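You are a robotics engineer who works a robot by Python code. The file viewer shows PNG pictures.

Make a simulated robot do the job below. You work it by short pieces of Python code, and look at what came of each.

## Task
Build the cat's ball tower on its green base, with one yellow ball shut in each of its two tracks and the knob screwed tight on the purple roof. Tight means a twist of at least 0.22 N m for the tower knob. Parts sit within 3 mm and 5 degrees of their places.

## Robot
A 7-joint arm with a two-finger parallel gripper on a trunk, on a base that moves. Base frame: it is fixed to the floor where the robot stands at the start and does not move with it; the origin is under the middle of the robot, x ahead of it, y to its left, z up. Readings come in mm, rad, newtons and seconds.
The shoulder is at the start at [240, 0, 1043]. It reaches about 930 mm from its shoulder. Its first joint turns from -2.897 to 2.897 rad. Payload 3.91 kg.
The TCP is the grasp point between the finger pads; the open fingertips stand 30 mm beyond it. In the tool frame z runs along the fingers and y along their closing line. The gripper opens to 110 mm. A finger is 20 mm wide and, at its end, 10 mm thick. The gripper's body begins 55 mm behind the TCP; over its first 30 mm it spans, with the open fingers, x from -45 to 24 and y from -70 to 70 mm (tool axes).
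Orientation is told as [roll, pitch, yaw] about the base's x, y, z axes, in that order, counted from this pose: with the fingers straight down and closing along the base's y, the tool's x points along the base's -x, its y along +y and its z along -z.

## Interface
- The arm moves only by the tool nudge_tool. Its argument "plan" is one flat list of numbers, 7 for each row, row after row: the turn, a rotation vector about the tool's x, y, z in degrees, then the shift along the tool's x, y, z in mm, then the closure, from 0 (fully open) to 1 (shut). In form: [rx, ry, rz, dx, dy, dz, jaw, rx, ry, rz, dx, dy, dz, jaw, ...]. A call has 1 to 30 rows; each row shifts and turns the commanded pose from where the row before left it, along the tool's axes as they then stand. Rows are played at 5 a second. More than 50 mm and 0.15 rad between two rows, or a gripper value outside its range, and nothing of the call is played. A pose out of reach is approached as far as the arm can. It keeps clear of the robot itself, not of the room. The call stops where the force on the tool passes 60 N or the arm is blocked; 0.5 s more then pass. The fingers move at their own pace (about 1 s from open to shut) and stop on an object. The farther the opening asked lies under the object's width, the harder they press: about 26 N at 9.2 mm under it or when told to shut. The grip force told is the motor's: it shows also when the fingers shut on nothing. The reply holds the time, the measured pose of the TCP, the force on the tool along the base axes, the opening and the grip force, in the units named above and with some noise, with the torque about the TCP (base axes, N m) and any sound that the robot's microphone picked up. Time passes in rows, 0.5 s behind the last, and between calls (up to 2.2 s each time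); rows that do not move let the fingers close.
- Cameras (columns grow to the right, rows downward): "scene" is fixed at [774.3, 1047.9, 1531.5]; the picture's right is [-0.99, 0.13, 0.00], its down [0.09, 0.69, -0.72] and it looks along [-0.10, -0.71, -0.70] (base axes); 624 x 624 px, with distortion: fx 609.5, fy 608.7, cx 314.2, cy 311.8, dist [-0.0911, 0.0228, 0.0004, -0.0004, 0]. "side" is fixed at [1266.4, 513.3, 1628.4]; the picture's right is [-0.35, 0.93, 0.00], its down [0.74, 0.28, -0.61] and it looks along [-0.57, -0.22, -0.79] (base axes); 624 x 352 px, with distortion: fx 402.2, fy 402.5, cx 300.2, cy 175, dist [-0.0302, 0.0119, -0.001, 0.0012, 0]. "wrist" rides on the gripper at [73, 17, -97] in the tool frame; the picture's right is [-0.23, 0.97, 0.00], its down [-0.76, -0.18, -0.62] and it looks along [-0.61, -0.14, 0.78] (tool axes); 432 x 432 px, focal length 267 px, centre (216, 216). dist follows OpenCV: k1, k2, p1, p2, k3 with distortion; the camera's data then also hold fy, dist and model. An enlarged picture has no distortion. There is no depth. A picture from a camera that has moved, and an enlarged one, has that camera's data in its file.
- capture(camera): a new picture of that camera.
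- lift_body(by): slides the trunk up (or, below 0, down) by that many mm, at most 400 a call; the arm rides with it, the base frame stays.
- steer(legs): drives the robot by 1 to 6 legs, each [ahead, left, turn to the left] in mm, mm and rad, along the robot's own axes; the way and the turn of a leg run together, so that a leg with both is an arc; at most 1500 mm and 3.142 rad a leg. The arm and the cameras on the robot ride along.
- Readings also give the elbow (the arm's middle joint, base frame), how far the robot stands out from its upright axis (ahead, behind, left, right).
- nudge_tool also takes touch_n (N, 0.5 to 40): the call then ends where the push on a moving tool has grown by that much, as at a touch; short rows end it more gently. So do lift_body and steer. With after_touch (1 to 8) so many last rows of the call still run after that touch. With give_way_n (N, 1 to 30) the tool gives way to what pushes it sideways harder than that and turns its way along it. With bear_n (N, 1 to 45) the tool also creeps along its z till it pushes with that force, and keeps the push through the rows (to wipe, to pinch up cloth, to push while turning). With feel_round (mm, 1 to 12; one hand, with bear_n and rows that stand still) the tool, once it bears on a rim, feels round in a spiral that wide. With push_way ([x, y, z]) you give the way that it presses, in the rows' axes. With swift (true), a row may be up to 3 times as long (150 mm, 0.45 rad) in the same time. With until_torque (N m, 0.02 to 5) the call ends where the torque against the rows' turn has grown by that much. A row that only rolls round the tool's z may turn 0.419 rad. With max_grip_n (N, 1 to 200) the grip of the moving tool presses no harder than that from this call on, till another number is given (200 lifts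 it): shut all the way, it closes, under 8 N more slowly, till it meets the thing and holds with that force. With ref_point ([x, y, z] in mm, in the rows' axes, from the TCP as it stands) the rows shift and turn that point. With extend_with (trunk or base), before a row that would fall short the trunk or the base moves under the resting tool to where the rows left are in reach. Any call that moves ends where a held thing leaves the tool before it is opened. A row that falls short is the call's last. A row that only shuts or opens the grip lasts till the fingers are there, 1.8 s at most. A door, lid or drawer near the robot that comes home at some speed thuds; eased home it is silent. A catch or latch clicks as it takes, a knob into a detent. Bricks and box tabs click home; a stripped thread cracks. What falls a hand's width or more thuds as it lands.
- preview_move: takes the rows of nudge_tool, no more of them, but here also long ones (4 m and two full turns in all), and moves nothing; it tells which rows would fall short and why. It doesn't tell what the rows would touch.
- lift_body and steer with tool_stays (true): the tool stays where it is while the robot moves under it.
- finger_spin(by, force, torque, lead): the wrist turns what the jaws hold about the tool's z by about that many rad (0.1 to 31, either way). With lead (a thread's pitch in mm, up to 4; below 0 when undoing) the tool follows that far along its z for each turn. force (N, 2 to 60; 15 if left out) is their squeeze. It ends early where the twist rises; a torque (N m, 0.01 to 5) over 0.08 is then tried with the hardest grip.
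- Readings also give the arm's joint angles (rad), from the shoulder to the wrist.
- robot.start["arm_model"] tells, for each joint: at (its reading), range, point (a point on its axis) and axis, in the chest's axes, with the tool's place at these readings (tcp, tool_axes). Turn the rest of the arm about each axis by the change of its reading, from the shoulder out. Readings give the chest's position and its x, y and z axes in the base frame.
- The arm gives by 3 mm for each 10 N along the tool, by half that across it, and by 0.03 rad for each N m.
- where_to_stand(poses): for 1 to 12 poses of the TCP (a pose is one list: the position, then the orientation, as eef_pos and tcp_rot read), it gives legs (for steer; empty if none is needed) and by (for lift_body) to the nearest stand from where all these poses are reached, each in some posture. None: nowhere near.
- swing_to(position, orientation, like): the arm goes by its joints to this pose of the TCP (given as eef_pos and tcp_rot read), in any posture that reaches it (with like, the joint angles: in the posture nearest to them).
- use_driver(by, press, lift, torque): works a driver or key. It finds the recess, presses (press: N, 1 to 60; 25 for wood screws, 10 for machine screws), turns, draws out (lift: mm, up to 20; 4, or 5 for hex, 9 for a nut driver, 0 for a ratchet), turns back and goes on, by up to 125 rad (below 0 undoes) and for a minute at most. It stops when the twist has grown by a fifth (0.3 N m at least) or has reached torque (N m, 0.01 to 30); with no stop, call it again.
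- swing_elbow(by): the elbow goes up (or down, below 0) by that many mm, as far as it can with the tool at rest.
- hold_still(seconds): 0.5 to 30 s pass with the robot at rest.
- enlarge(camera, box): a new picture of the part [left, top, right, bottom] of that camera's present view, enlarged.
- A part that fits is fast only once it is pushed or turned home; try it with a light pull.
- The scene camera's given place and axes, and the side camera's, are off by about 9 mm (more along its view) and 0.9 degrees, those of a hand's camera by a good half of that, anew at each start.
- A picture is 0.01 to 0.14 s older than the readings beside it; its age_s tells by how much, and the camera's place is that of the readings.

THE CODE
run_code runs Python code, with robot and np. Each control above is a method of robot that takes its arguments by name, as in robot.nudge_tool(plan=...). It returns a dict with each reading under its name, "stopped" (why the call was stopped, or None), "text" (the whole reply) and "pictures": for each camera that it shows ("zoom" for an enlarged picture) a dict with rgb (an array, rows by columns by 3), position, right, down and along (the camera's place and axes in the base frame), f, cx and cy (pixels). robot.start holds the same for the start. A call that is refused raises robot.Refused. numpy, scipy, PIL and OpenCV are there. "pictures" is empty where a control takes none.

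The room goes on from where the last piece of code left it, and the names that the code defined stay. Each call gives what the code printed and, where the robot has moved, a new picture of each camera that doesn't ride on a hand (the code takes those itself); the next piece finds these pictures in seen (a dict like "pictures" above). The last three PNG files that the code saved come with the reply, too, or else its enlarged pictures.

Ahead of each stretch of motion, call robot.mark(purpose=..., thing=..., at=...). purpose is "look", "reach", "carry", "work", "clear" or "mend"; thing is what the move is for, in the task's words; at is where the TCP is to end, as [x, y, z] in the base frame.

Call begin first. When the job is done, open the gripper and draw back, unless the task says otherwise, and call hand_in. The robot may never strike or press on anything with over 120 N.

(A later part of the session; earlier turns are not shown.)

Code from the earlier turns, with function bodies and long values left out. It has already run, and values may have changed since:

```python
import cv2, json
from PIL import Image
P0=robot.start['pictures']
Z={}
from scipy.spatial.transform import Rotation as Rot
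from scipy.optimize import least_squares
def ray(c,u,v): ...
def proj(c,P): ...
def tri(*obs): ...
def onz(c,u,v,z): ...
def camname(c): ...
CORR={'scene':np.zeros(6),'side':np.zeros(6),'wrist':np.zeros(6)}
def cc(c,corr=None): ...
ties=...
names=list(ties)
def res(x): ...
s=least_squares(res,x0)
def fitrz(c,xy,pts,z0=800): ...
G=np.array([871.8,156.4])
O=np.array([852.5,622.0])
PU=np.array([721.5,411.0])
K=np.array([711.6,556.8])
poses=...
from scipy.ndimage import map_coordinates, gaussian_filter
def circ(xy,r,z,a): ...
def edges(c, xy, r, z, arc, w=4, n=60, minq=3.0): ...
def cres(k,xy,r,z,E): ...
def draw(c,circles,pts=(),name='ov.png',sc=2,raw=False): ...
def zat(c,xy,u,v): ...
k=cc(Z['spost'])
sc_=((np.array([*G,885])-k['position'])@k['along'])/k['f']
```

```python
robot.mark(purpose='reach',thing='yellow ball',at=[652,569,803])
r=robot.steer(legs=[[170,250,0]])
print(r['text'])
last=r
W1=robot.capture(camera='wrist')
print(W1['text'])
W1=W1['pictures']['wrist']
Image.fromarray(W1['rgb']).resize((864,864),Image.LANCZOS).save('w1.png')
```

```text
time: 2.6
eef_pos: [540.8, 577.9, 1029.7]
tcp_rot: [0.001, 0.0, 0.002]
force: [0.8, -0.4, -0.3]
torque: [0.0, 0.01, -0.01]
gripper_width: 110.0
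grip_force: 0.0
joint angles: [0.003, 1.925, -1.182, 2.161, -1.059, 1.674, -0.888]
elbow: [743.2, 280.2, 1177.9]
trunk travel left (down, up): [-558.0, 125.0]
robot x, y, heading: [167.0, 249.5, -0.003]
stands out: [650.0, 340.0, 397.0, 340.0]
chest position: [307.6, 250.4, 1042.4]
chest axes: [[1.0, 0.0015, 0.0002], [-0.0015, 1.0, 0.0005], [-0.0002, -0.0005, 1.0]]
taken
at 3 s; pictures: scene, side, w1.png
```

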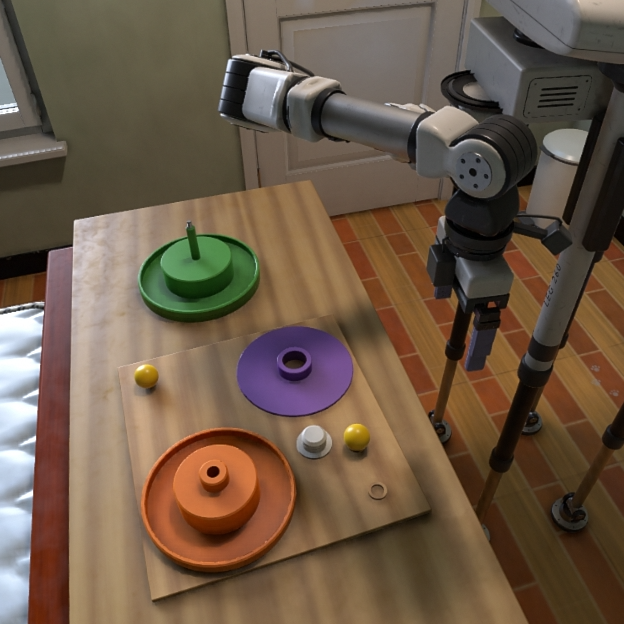

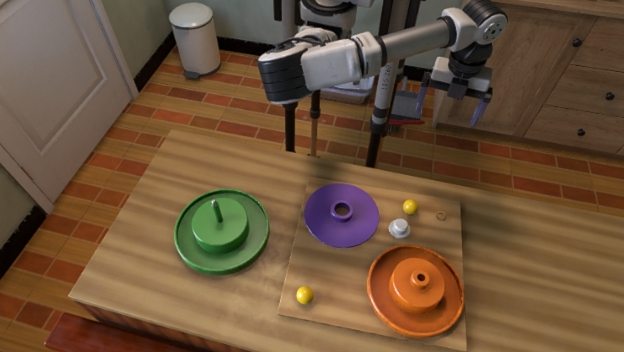

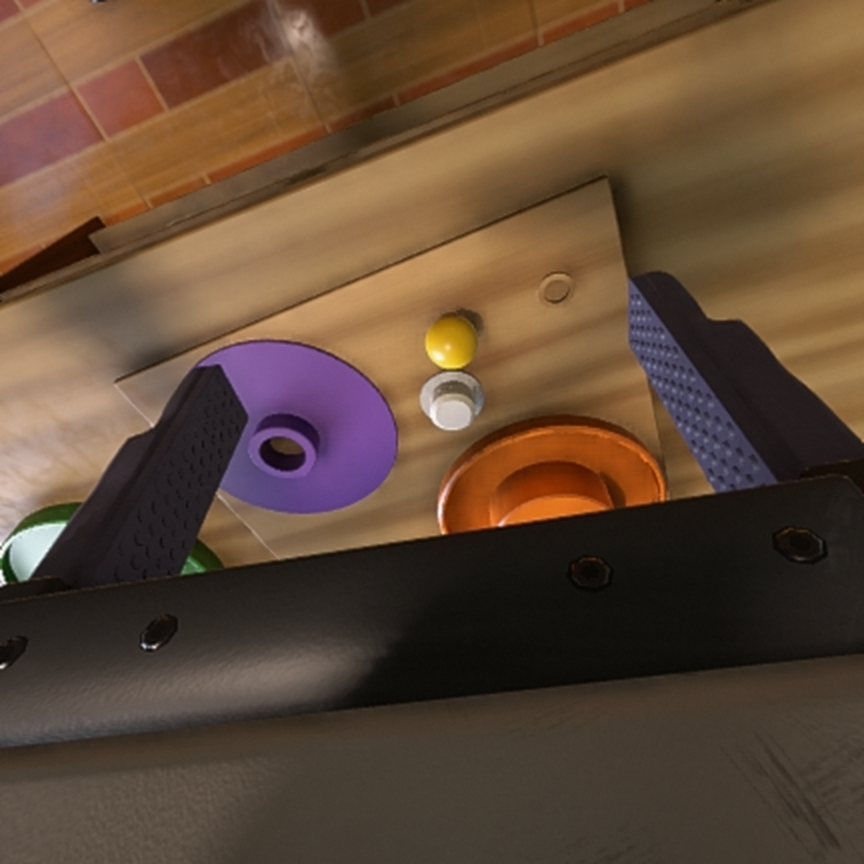

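```python
R0=np.diag([-1.,1,-1])
def Rtool(rpy): return Rot.from_euler('xyz',rpy).as_matrix()@R0
def tipcorners(r,w=None):
    w=r['gripper_width'] if w is None else w
    R=Rtool(r['tcp_rot']);p=np.array(r['eef_pos'])
    return np.array([p+R@[sx*10,sy*(w/2+t),30] for sy in(-1,1) for t in (0,10) for sx in(-1,1)])
def zoomat(cam,P,wpx):
    base=P0[cam];u,v=proj(cc(base),P)[0];H,Wd=base['rgb'].shape[:2];h=wpx*H/Wd
    return robot.enlarge(camera=cam,box=[int(round(u-wpx/2)),int(round(v-h/2)),int(round(u+wpx/2)),int(round(v+h/2))])['pictures']['zoom']
tc=tipcorners(last)
Z['s1']=zoomat('scene',tc.mean(0),104);Z['d1']=zoomat('side',tc.mean(0)+[0,0,20],104)
draw(Z['s1'],[],[proj(cc(Z['s1']),tc)],'a.png');draw(Z['d1'],[],[proj(cc(Z['d1']),tc)],'b.png')
print(proj(cc(Z['s1']),tc)*2,proj(cc(Z['d1']),tc)*2)
Z['w1']=robot.enlarge(camera='wrist',box=[50,60,350,360])['pictures']['zoom']
draw(Z['w1'],[(PU,93.7,770.3),(PU,19.5,790.6),(K,14,793.1),(K,25.8,770.6),(O,103.5,782.6)],[proj(cc(Z['w1']),tc),proj(cc(Z['w1']),s.x[12:].reshape(-1,3)) if False else proj(cc(Z['w1']),[[651.75,568.71,788.53],[637.7,646.67,771.94],[572.75,684.57,767.63],[642.42,295.39,767.63]])],'c.png')
print({a:b for a,b in Z['w1'].items() if a!='rgb'});print({a:b for a,b in W1.items() if a!='rgb'})
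```

```text
[[ 367.34  264.23]
 [ 549.74  243.18]
 [ 340.16  200.64]
 [ 520.97  179.95]
 [ 703.25 1050.28]
 [ 905.32 1024.58]
 [ 737.61 1130.68]
 [ 941.67 1104.48]] [[289.83 391.63]
 [309.79 323.58]
 [236.93 378.37]
 [257.5  310.66]
 [889.54 541.94]
 [902.32 470.08]
 [945.72 556.02]
 [957.81 483.8 ]]
{'position': array([ 466.7,  592.1, 1128.4]), 'right': array([0.23, 0.97, 0.  ]), 'down': array([ 0.76, -0.18,  0.62]), 'along': array([ 0.61, -0.14, -0.78]), 'f': 384.9, 'cx': 239.0, 'cy': 224.6, 'age_s': 0.039}
{'position': array([ 466.7,  592.1, 1128.4]), 'right': array([0.23, 0.97, 0.  ]), 'down': array([ 0.76, -0.18,  0.62]), 'along': array([ 0.61, -0.14, -0.78]), 'f': 267.3, 'cx': 216.0, 'cy': 216.0, 'age_s': 0.039}
at 3 s; pictures: a.png, b.png, c.png
```

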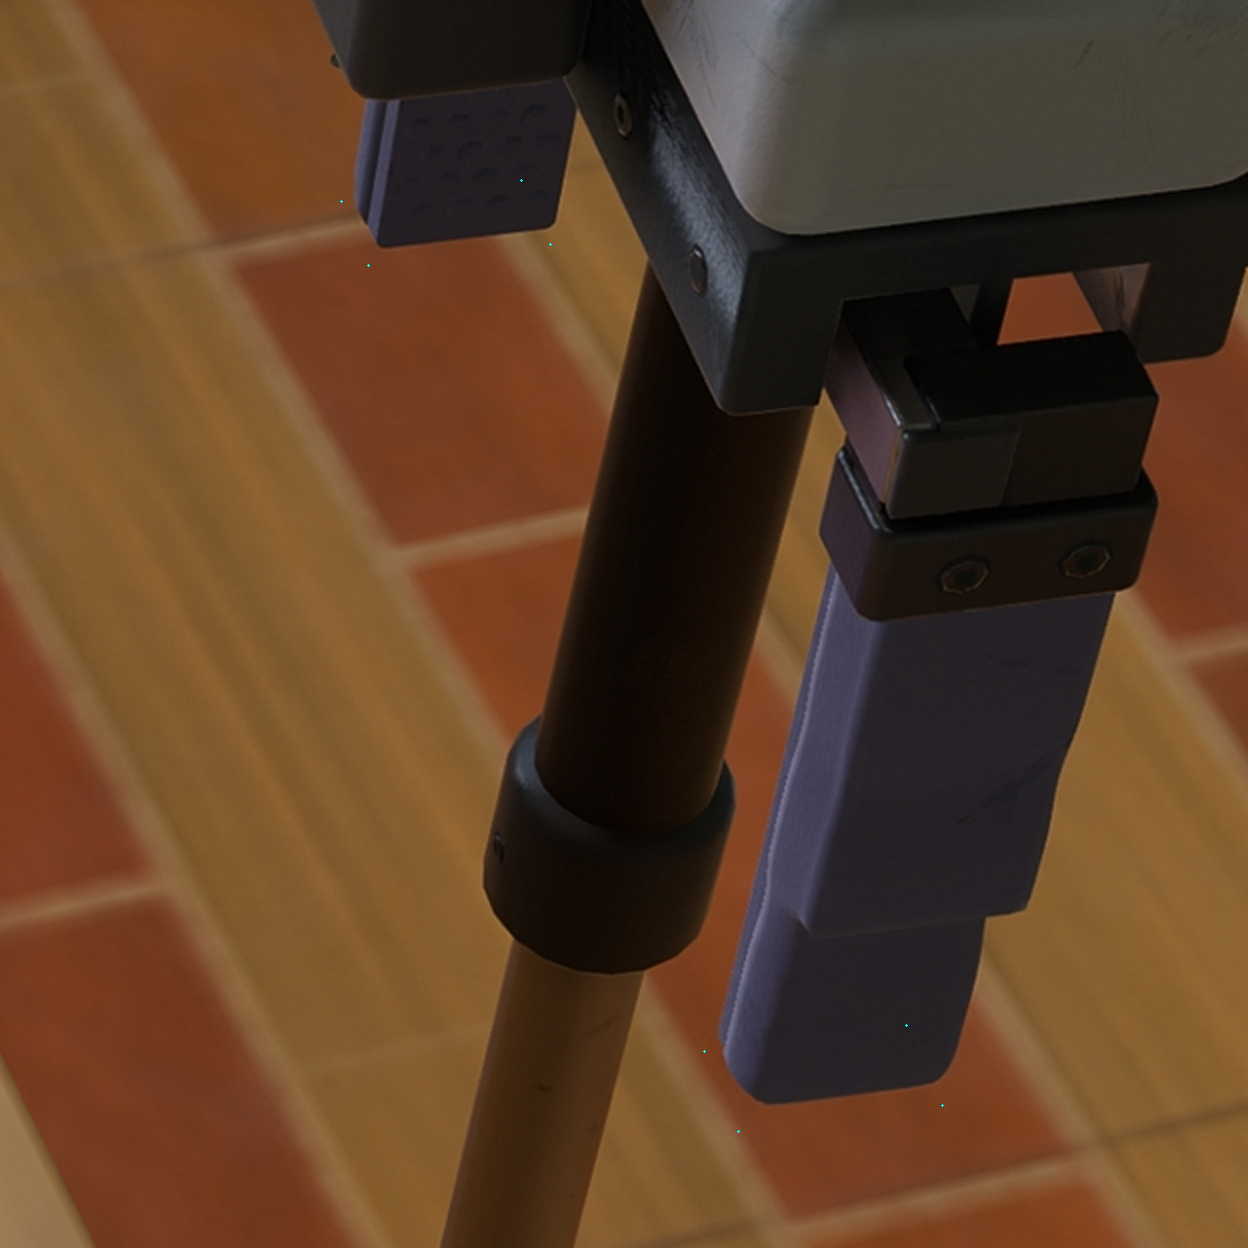

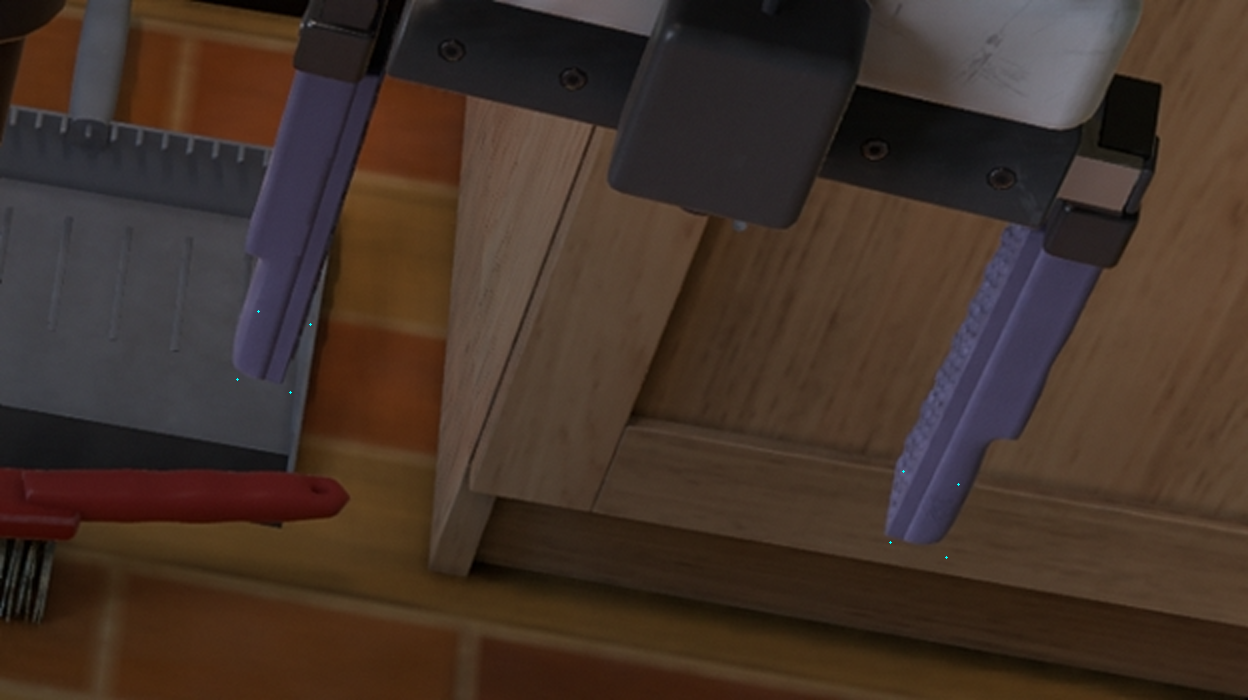

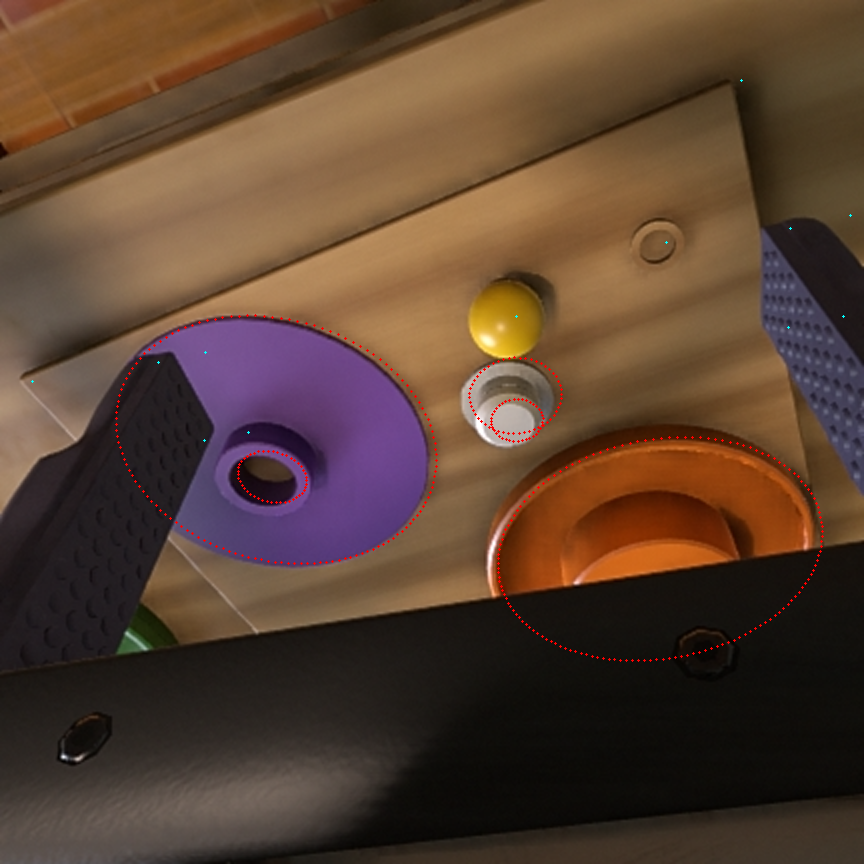

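```python
for i in range(4):
    q=robot.capture(camera='wrist');c=q['pictures']['wrist'];print(list(q.keys()),c['position'],np.round(c['along'],4).tolist(),np.round(c['right'],4).tolist())
Z['wl']=robot.enlarge(camera='wrist',box=[75,160,147,232])['pictures']['zoom']
Z['wr']=robot.enlarge(camera='wrist',box=[295,120,367,192])['pictures']['zoom']
Z['wb']=robot.enlarge(camera='wrist',box=[185,80,325,220])['pictures']['zoom']
for k,n in(('wl','a.png'),('wr','b.png'),('wb','c.png')): draw(Z[k],[],[proj(cc(Z[k]),tc)],n)
```

```text
['stopped', 'text', 'taken', 'pictures'] [ 466.7  592.1 1128.4] [0.6067, -0.1399, -0.7825] [0.2251, 0.9743, 0.0003]
['stopped', 'text', 'taken', 'pictures'] [ 466.7  592.1 1128.4] [0.6067, -0.1399, -0.7825] [0.2251, 0.9743, 0.0003]
['stopped', 'text', 'taken', 'pictures'] [ 466.7  592.1 1128.4] [0.6067, -0.1399, -0.7825] [0.2251, 0.9743, 0.0003]
['stopped', 'text', 'taken', 'pictures'] [ 466.7  592.1 1128.4] [0.6067, -0.1399, -0.7825] [0.2251, 0.9743, 0.0003]
at 3 s; pictures: a.png, b.png, c.png
```

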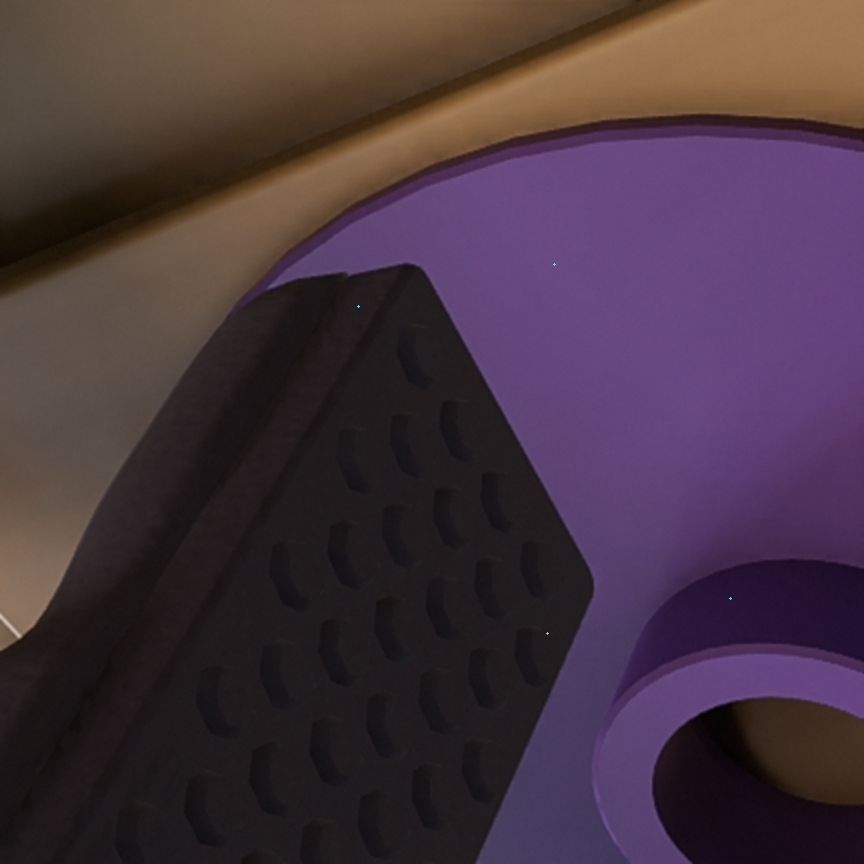

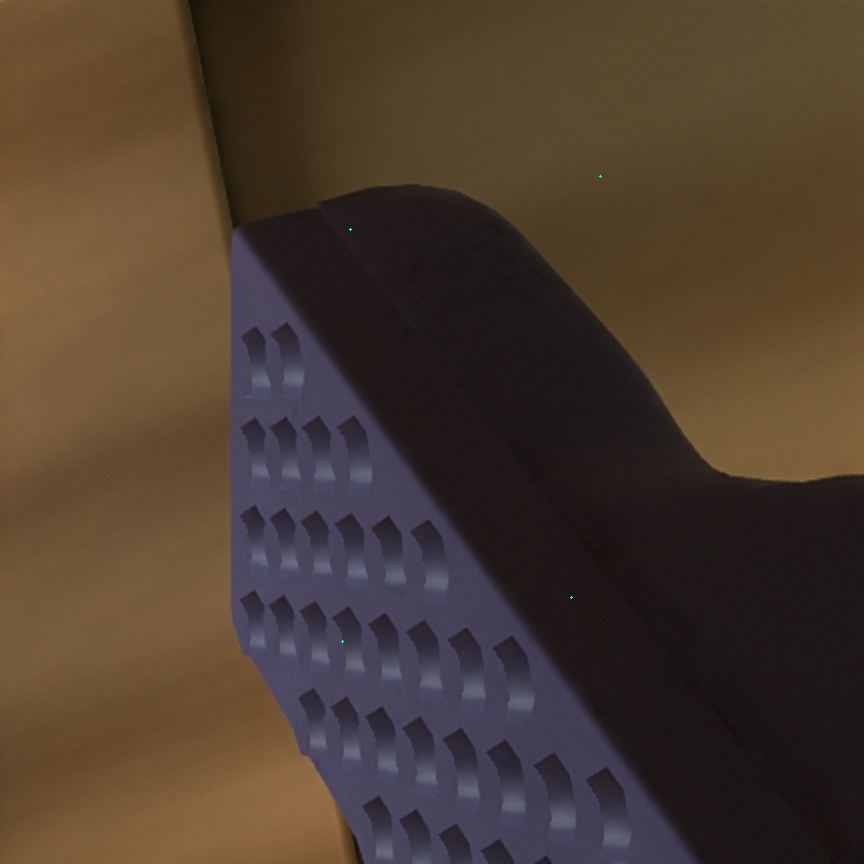

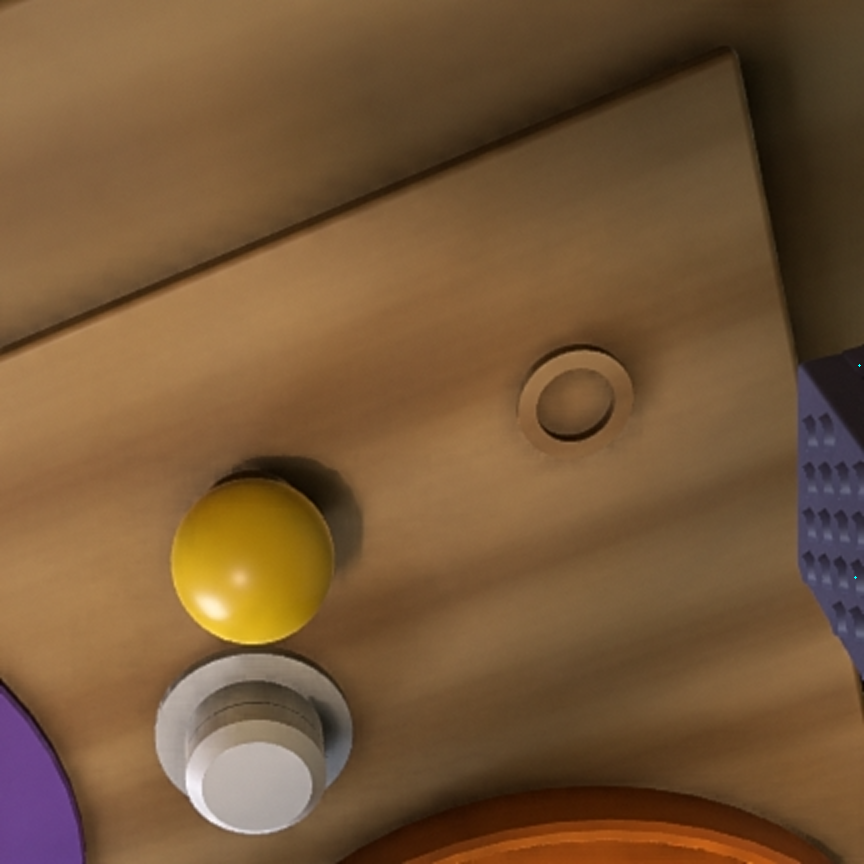

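```python
def camR(c):
    R=np.stack([c['right'],c['down'],c['along']],1);U,_,Vt=np.linalg.svd(R);return U@Vt
RM=R0.T@camR(P0['wrist']);PM=np.array([73.,17,-97])
def toolpose(c):
    R=camR(c)@RM.T;return np.array(c['position'])-R@PM,R
print(toolpose(W1),toolpose(P0['wrist']))
h=lambda u,v:((u+.5)/2-.5,(v+.5)/2-.5)
TP0=toolpose(P0['wrist']);TP1=toolpose(W1)
# (pic,u,v,pose,sx,sy,width,sigma)
FK=[(Z['sgr'],135,376,TP0,-1,-1,110,2.5),(Z['sgr'],193,370,TP0,1,-1,110,2.5),(Z['sgr'],272,581,TP0,-1,1,110,3),
(Z['dgr'],155,267,TP0,-1,-1,110,2),(Z['dgr'],387,320,TP0,-1,1,110,2),
(Z['s1'],*h(378,249),TP1,-1,-1,110,2),(Z['s1'],*h(555,228),TP1,1,-1,110,2),(Z['s1'],*h(717,1037),TP1,-1,1,110,2),
(Z['d1'],*h(282,384),TP1,-1,-1,110,1.5),(Z['d1'],*h(885,536),TP1,-1,1,110,1.5),
(Z['wl'],*h(416,258),TP1,1,-1,110,3),(Z['wl'],*h(597,585),TP1,-1,-1,110,3),(Z['wr'],*h(232,224),TP1,1,1,110,3),(Z['wr'],*h(231,620),TP1,-1,1,110,4)]
ties['stud']=[(Z['spost'],265,89,1.5),(Z['dpost'],289,67,1.5)]
ties['b1'].append((Z['wb'],*h(252.5,561),1));ties['knob'].append((Z['wb'],*h(257,786),1));ties['ring'].append((Z['wb'],*h(575.5,404),1))
ties['bc1'].append((Z['wb'],*h(735,54),2));ties['bc2'].append((Z['w1'],*h(22,379),1.5))
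parts={'G':G.copy(),'O':O.copy(),'P':PU.copy(),'K':K.copy()}
circs={'ghub':['G',63.6,813.5],'gfoot':['G',65.3,770.5],'grim':['G',113.2,782.8],
'ohub':['O',54,814.4],'ohole':['O',8.5,834.6],'oboss':['O',17.1,834.6],'orim':['O',103.8,782.6],
'pdisc':['P',93.7,770.3],'phole':['P',19.5,790.6],'ktop':['K',14.0,793.1],'kfl':['K',25.8,770.6]}
tie_on={'stud':('G',None),'oh':('O','ohole'),'ph':('P','phole'),'knob':('K','ktop')}
CO=[]
PTS=dict(zip(names,[tri(*[(cc(o[0]),o[1],o[2]) for o in ties[n][:2]])[0] for n in names]))
PAD=np.array([9.8,30.,0])
def BA(verbose=True):
    global PAD
    tn=list(ties);pn=list(parts);cn=list(circs)
    x0=np.concatenate([CORR['scene'],CORR['side'],CORR['wrist'],PAD]+[PTS[n] for n in tn]+[parts[n] for n in pn]+[circs[n][1:] for n in cn])
    def un(x):
        corr={'scene':x[:6],'side':x[6:12],'wrist':x[12:18]};pad=x[18:21];i=21
        pts=dict(zip(tn,x[i:i+3*len(tn)].reshape(-1,3)));i+=3*len(tn)
        pa=dict(zip(pn,x[i:i+2*len(pn)].reshape(-1,2)));i+=2*len(pn)
        return corr,pad,pts,pa,dict(zip(cn,x[i:].reshape(-1,2)))
    def res(x):
        corr,pad,pts,pa,ci=un(x);cache={}
        def k(c):
            if id(c) not in cache: cache[id(c)]=cc(c,corr)
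            return cache[id(c)]
        r=[x[:18]/np.array([5,5,8,.55,.55,.55]*2+[3,3,4,.35,.35,.35]),(pad-[9.9,30,0])/[.3,.3,.2],(x[21:]-x0[21:])/100]
        for n in tn:
            for c,u,v,s in ties[n]: r.append((proj(k(c),pts[n])[0]-[u,v])/s)
        for n,(p,cn_) in tie_on.items():
            r.append((pts[n][:2]-pa[p])/.15)
            if cn_: r.append([(pts[n][2]-ci[cn_][1])/.15])
        for c,u,v,(p,R),sx,sy,w,s in FK: r.append((proj(k(c),p+R@[sx*pad[0],sy*(w/2+pad[2]),pad[1]])[0]-[u,v])/s)
        r.append([(pts['bc1'][2]-pts['bc2'][2])/.3,(pts['bc1'][2]-pts['bc3'][2])/.3,(pts['tc1'][2]-pts['tc2'][2])/.3])
        for c,n,E,s in CO: r.append(cres(k(c),pa[circs[n][0]],*ci[n],E)/s)
        return np.concatenate(r)
    s=least_squares(res,x0,loss='soft_l1',x_scale='jac',max_nfev=25)
    corr,pad,pts,pa,ci=un(s.x);sd=un(np.sqrt(np.diag(np.linalg.inv(s.jac.T@s.jac))))
    for n in corr: CORR[n]=corr[n].copy()
    PAD=pad.copy();PTS.update(pts);parts.update(pa)
    for n in ci: circs[n][1:]=list(ci[n])
    if verbose:
        print('cost',s.cost,len(s.fun),CORR,PAD)
        for n in pts: print(n,pts[n],sd[2][n])
        for n in pa: print(n,pa[n],sd[3][n])
        print({n:ci[n] for n in ci})
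        print([(camname(c),n,round(float(np.sqrt(np.mean(cres(cc(c),parts[circs[n][0]],*circs[n][1:],E)**2))),2)) for c,n,E,s_ in CO])
    return s
BA(False)
def addc(c,n,arc,w=3,N=40,sig=1.5):
    E=edges(c,parts[circs[n][0]],*circs[n][1:],arc,w=w,n=N)
    if len(E): CO.append((c,n,E,sig))
full=(-180,171);near=(-70,70);far=(100,260)
for c in(Z['sg'],Z['dg']): addc(c,'grim',(105,255))
for c in(Z['so'],Z['do']): addc(c,'orim',(105,255));addc(c,'ohole',full,N=20)
for c in(Z['sp'],Z['dp']): addc(c,'pdisc',far);addc(c,'phole',(95,265),N=20)
addc(Z['sp'],'pdisc',near,w=2);addc(Z['sp'],'phole',near,N=16);addc(Z['dp'],'phole',near,N=16)
addc(Z['w1'],'phole',full,N=24,w=2);addc(Z['w1'],'pdisc',(130,250),w=3)
for c in(Z['sk'],Z['dk'],Z['wb']): addc(c,'ktop',near,N=16,w=2.5)
s=BA()
for kk,n in(('sp','a.png'),('w1','b.png')):
    draw(Z[kk],[(parts[v[0]],v[1],v[2]) for v in circs.values()],[E for c,_,E,_ in CO if c is Z[kk]],n)
```

```text
(array([ 539.71,  575.29, 1031.37]), array([[-1., -0., -0.],
       [-0.,  1.,  0.],
       [ 0.,  0., -1.]])) (array([ 371. ,  325.4, 1030.3]), array([[-1., -0., -0.],
       [ 0.,  1.,  0.],
       [-0., -0., -1.]]))
cost 86.91095484906712 683 {'scene': array([-3.72,  0.2 ,  3.38, -0.45,  0.19,  1.16]), 'side': array([ 2.1 , -5.74, -0.82,  0.14, -0.59, -0.24]), 'wrist': array([ 2.9 ,  1.86, -0.08,  0.37,  0.04, -0.16])} [ 9.68 30.02  0.26]
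stud [871.51 152.32 896.83] [1.09 1.46 1.27]
oh [853.38 620.53 836.73] [1.   0.76 0.93]
ph [721.69 408.8  791.41] [0.7  0.69 1.02]
knob [712.49 555.33 794.24] [0.65 0.54 0.97]
b1 [652.24 566.91 789.09] [0.59 0.58 1.07]
ring [638.32 645.16 772.43] [0.62 0.65 1.14]
b2 [958.32 399.05 783.14] [1.4  2.22 2.62]
bc1 [572.69 683.43 767.06] [0.85 0.88 1.44]
bc2 [641.61 292.44 767.04] [1.27 1.49 1.46]
bc3 [1010.14  359.7   767.07] [1.55 1.62 1.47]
tc1 [ 610.71 -167.64  751.94] [2.92 5.38 4.25]
tc2 [1144.68 -102.93  751.95] [2.64 4.7  4.25]
G [871.52 152.35] [1.11 1.46]
O [853.39 620.51] [0.99 0.75]
P [721.69 408.77] [0.68 0.67]
K [712.56 555.33] [0.63 0.53]
{'ghub': array([ 63.6, 813.5]), 'gfoot': array([ 65.3, 770.5]), 'grim': array([114.79, 779.84]), 'ohub': array([ 54. , 814.4]), 'ohole': array([  8.5 , 836.74]), 'oboss': array([ 17.1, 834.6]), 'orim': array([105.35, 779.83]), 'pdisc': array([ 94.26, 770.53]), 'phole': array([ 19.42, 791.44]), 'ktop': array([ 13.97, 794.24]), 'kfl': array([ 25.8, 770.6])}
[('scene', 'grim', 1.36), ('side', 'grim', 1.06), ('scene', 'orim', 1.67), ('scene', 'ohole', 0.2), ('side', 'orim', 1.77), ('side', 'ohole', 0.21), ('scene', 'pdisc', 0.41), ('scene', 'phole', 0.4), ('side', 'pdisc', 0.48), ('side', 'phole', 0.04), ('scene', 'pdisc', 0.94), ('scene', 'phole', 0.48), ('side', 'phole', 0.08), ('wrist', 'phole', 0.35), ('wrist', 'pdisc', 0.75), ('scene', 'ktop', 0.11), ('side', 'ktop', 0.44), ('wrist', 'ktop', 0.59)]
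at 3 s; pictures: a.png, b.png
```

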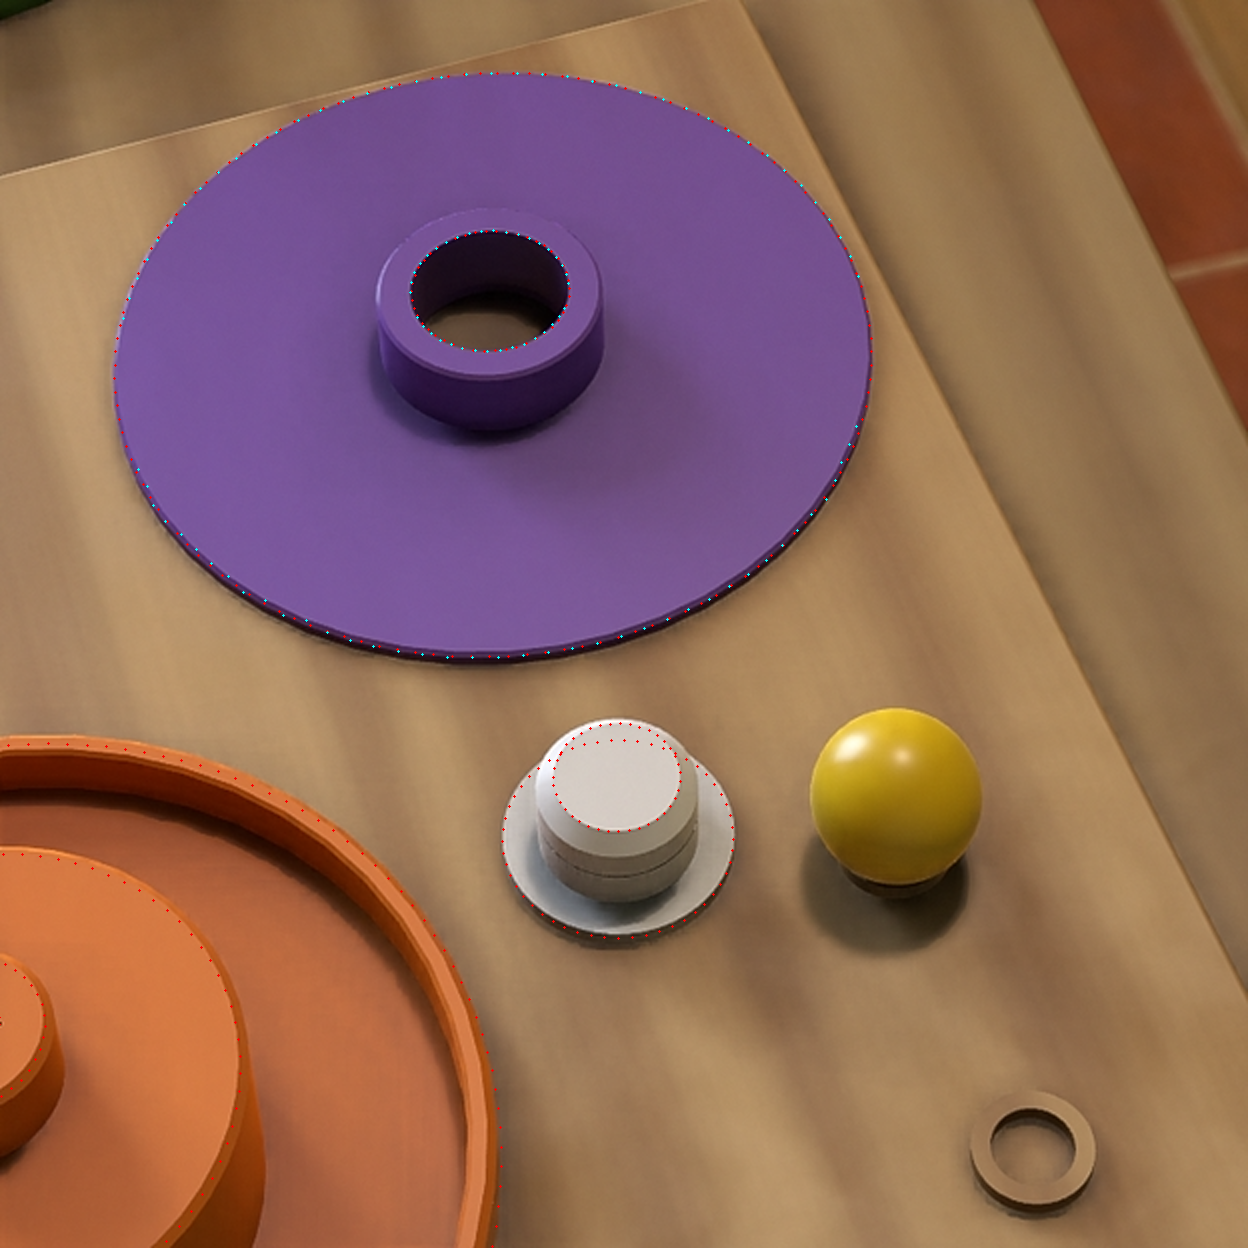

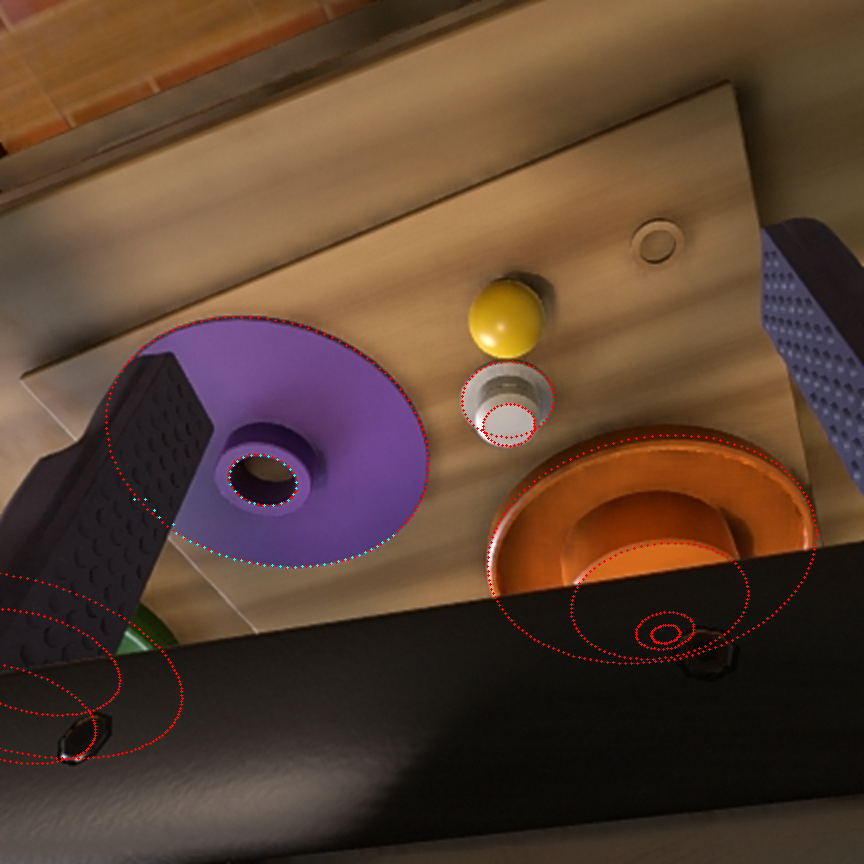

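```python
CO[:]=[o for o in CO if o[1] not in('grim','orim')]
BA(False);print(PTS['b1'],PTS['stud'],PTS['oh'])
def now():
    c=robot.capture(camera='wrist')['pictures']['wrist'];return toolpose(c)
def jaw(w): return float(np.clip(1-w/110,0,1))
def smoothpath(pts,rad):
    pts=[np.array(p,float) for p in pts];out=[pts[0]]
    rad=[rad]*(len(pts)-2) if np.isscalar(rad) else rad
    for i in range(1,len(pts)-1):
        a,b,c=pts[i-1],pts[i],pts[i+1];la,lc=np.linalg.norm(a-b),np.linalg.norm(c-b)
        ra=min(rad[i-1],la*(1 if i==1 else .5));rc=min(rad[i-1],lc*(1 if i==len(pts)-2 else .5))
        p0=b+(a-b)/la*ra;p2=b+(c-b)/lc*rc
        for t in np.linspace(0,1,25): out.append((1-t)**2*p0+2*t*(1-t)*b+t*t*p2)
    out.append(pts[-1]);return np.array(out)
def mkplan(way,Rg=None,w0=None,w1=None,step=40,acc=9,rad=50,start=None,wspan=(0,.7),rspan=(0,.85)):
    p,R=start or now();Rg=R0 if Rg is None else Rg
    path=smoothpath([p]+list(way),rad);sl=np.r_[0,np.cumsum(np.linalg.norm(np.diff(path,axis=0),axis=1))];L=sl[-1]
    rv=Rot.from_matrix(R.T@Rg).as_rotvec()
    n=1
    while True:
        v=np.minimum(step,acc*np.minimum(np.arange(1,n+1),np.arange(n,0,-1)))
        if v.sum()>=L and np.linalg.norm(rv)*v.max()/v.sum()/(rspan[1]-rspan[0])<0.14: break
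        n+=1
    ss=np.cumsum(v)/v.sum();rows=[];pp,Rp=p,R
    for s_ in ss:
        q=np.array([np.interp(s_*L,sl,path[:,j]) for j in range(3)])
        Rq=R@Rot.from_rotvec(rv*np.clip((s_-rspan[0])/(rspan[1]-rspan[0]),0,1)).as_matrix()
        w=w0 if w1 is None else w0+(w1-w0)*np.clip((s_-wspan[0])/(wspan[1]-wspan[0]),0,1)
        rows.append(list(np.degrees(Rot.from_matrix(Rp.T@Rq).as_rotvec()))+list(Rp.T@(q-pp))+[jaw(w)]);pp,Rp=q,Rq
    return [float(x) for r_ in rows for x in r_]
def rep(r):
    global last;last=r;p,R=now()
    print('stop:',r['stopped'],'| t',r['time'],'pos',p,'eef',r['eef_pos'],'rot deg',np.degrees(Rot.from_matrix(R@R0.T).as_rotvec()),'F',r['force'],'T',r['torque'],'w',r['gripper_width'],'g',r['grip_force'])
    ex={k:v for k,v in r.items() if k not in('stopped','time','eef_pos','tcp_rot','force','torque','gripper_width','grip_force','pictures','text','stands out','chest axes','chest position','robot x, y, heading')}
    print('   ',ex)
b=PTS['b1']
pl=mkplan([[b[0],b[1],920],[b[0],b[1],b[2]+18]],w0=110,w1=62,rad=75)
print(len(pl)//7,robot.preview_move(plan=pl)['text'])
robot.mark(purpose='reach',thing='yellow ball',at=[float(b[0]),float(b[1]),float(b[2]+18)])
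r=robot.nudge_tool(plan=pl);rep(r);print(r['pictures'].keys())
W2=robot.capture(camera='wrist')['pictures']['wrist']
draw(W2,[(parts['K'],*circs['ktop'][1:]),(parts['P'],*circs['pdisc'][1:])],[proj(cc(W2),[PTS['b1'],PTS['ring']])],'a.png')
```

```text
[653.25 567.36 789.91] [872.47 152.55 898.5 ] [854.43 620.63 837.55]
11 every row is in reach
stop: None | t 5.2 pos [652.96 568.85 805.58] eef [653.5, 570.6, 805.3] rot deg [-0.21 -0.17  0.24] F [-0.3, -0.3, -0.2] T [0.03, -0.04, 0.02] w 61.8 g 0.1
    {'joint angles': [0.15, 1.613, -1.686, 2.152, -1.6, 1.456, -1.141], 'elbow': [768.4, 231.6, 1055.1], "joints allow a turn about the tool's z of": [4.189, -1.745], 'trunk travel left (down, up)': [-558.0, 125.0]}
dict_keys([])
at 5 s; pictures: scene, side, a.png
```

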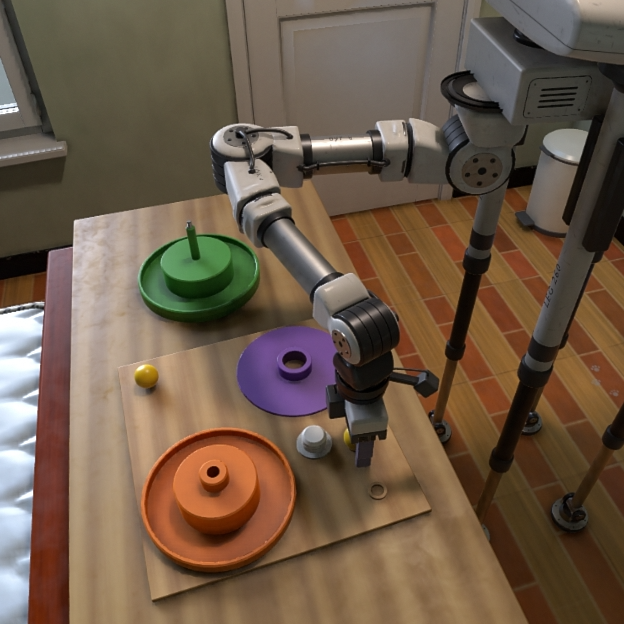

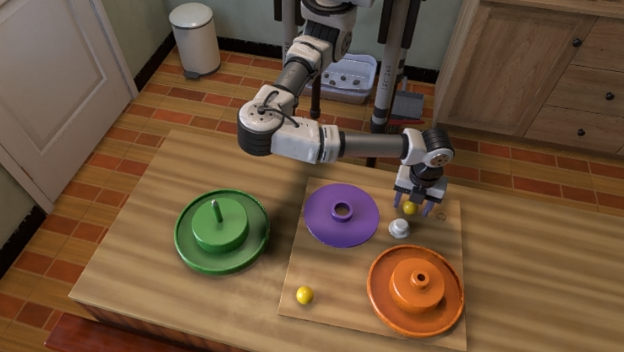

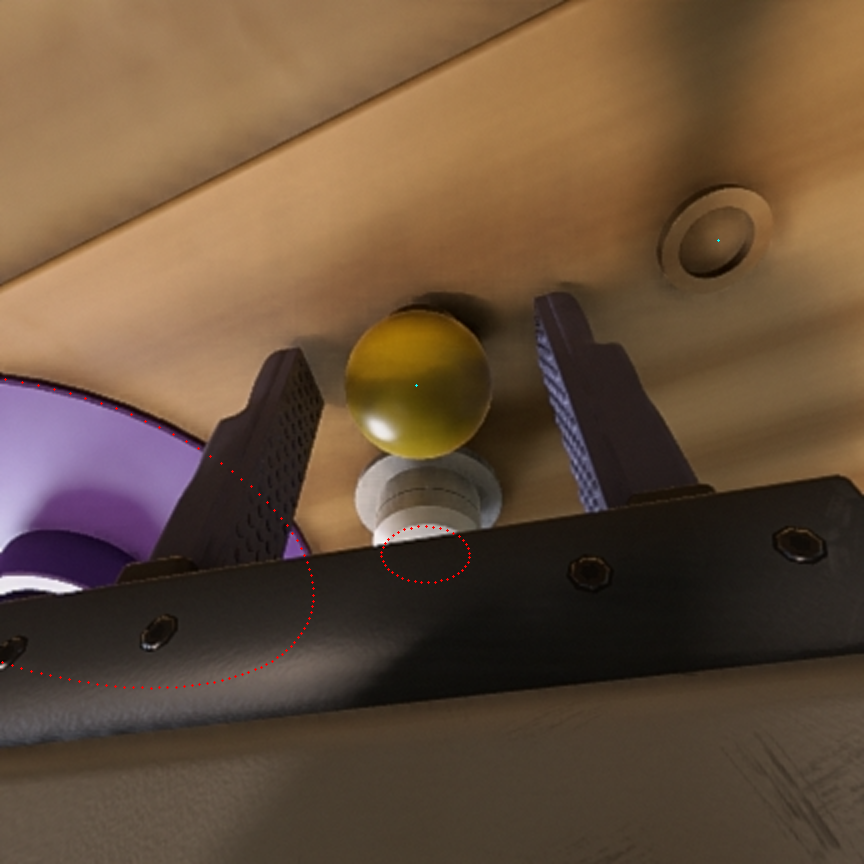

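```python
ties['b1'].append((W2,*h(418,384),.5));ties['ring'].append((W2,*h(715.5,240.5),.7))
r=robot.nudge_tool(plan=[0,0,0,0,0,0,1],max_grip_n=14);rep(r)
W3=robot.capture(camera='wrist')['pictures']['wrist']
assert 33<r['gripper_width']<40
Gc=parts['G'];tgt=[Gc[0]-87,Gc[1],815]
pl=mkplan([[653,568,890],[tgt[0],tgt[1],890],tgt],w0=0,rad=60,acc=8)
print(len(pl)//7,robot.preview_move(plan=pl)['text'])
robot.mark(purpose='carry',thing='yellow ball',at=[float(tgt[0]),float(tgt[1]),806.])
r=robot.nudge_tool(plan=pl);rep(r)
W4=robot.capture(camera='wrist')['pictures']['wrist']
draw(W4,[(Gc,113.2,783),(Gc,65.3,771),(Gc,65.3,812.5)],[],'a.png')
```

```text
stop: None | t 6.9 pos [652.89 568.8  805.59] eef [653.3, 570.6, 805.3] rot deg [-0.2  -0.18  0.26] F [-0.4, -0.1, 0.4] T [-0.02, 0.02, -0.01] w 36.8 g 12.7
    {'mean force': [0.01, -0.2, -0.15], 'joint angles': [0.15, 1.613, -1.686, 2.154, -1.6, 1.456, -1.141], 'elbow': [768.4, 231.6, 1055.1], "joints allow a turn about the tool's z of": [4.189, -1.745], 'trunk travel left (down, up)': [-558.0, 125.0]}
18 every row is in reach
stop: None | t 10.9 pos [784.26 151.93 813.48] eef [784.4, 154.2, 813.6] rot deg [ 0.21  0.28 -0.18] F [0.1, -0.2, 0.3] T [0.01, -0.01, 0.01] w 36.8 g 12.5
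    {'joint angles': [1.356, 1.51, -1.613, 2.199, -1.639, 1.574, -2.292], 'elbow': [520.7, -90.5, 1019.8], "joints allow a turn about the tool's z of": [5.236, -0.698], 'trunk travel left (down, up)': [-558.0, 125.0]}
at 11 s; pictures: scene, side, a.png
```

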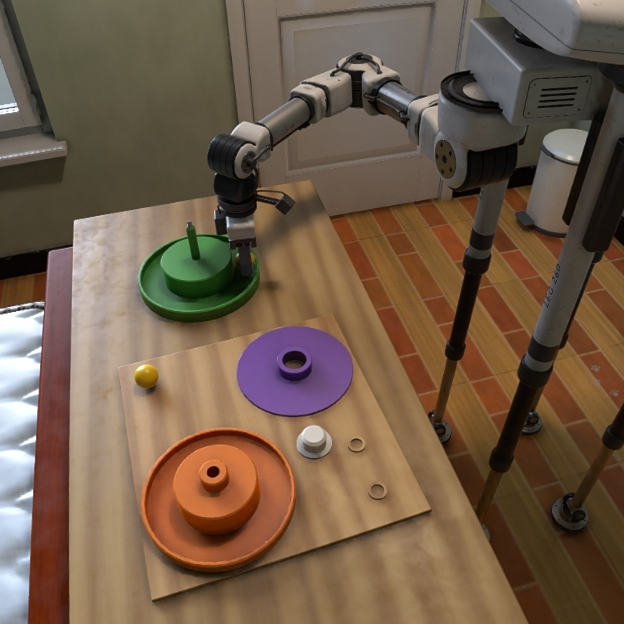

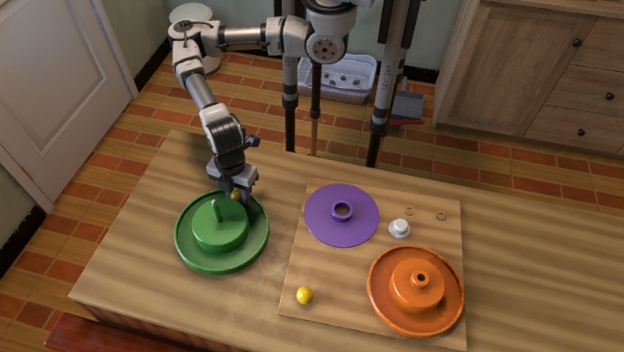

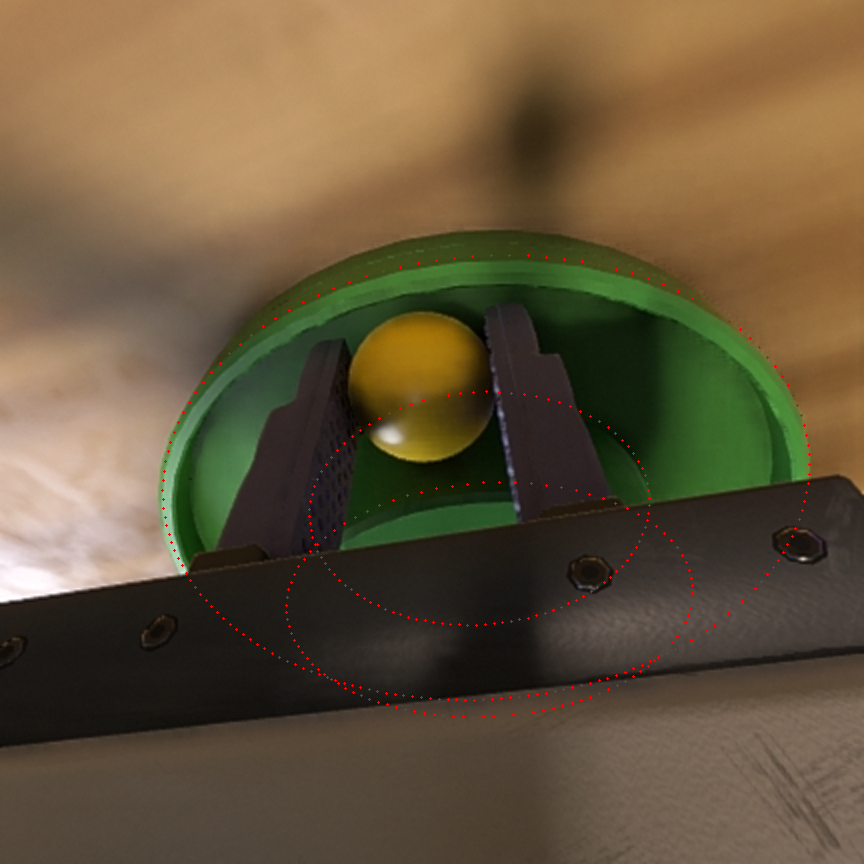

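```python
TP4=toolpose(W4)
def pads(TP,w): return np.array([TP[0]+TP[1]@[sx*PAD[0],sy*(w/2+PAD[2]),PAD[1]] for sy in(-1,1) for sx in(-1,1)])
Z['s4']=zoomat('scene',TP4[0]+[10,0,-5],70);Z['d4']=zoomat('side',TP4[0]+[10,0,-5],70)
bb=TP4[0]+[0.3,0,-15.8]
draw(Z['s4'],[],[proj(cc(Z['s4']),np.r_[pads(TP4,36.8),[bb]])],'a.png');draw(Z['d4'],[],[proj(cc(Z['d4']),np.r_[pads(TP4,36.8),[bb]])],'b.png')
Z['w4']=robot.enlarge(camera='wrist',box=[70,40,412,382])['pictures']['zoom']
Z['w4b']=robot.enlarge(camera='wrist',box=[130,110,300,280])['pictures']['zoom']
draw(Z['w4'],[],[],'c.png',sc=3)
```

```text
at 11 s; pictures: a.png, b.png, c.png
```

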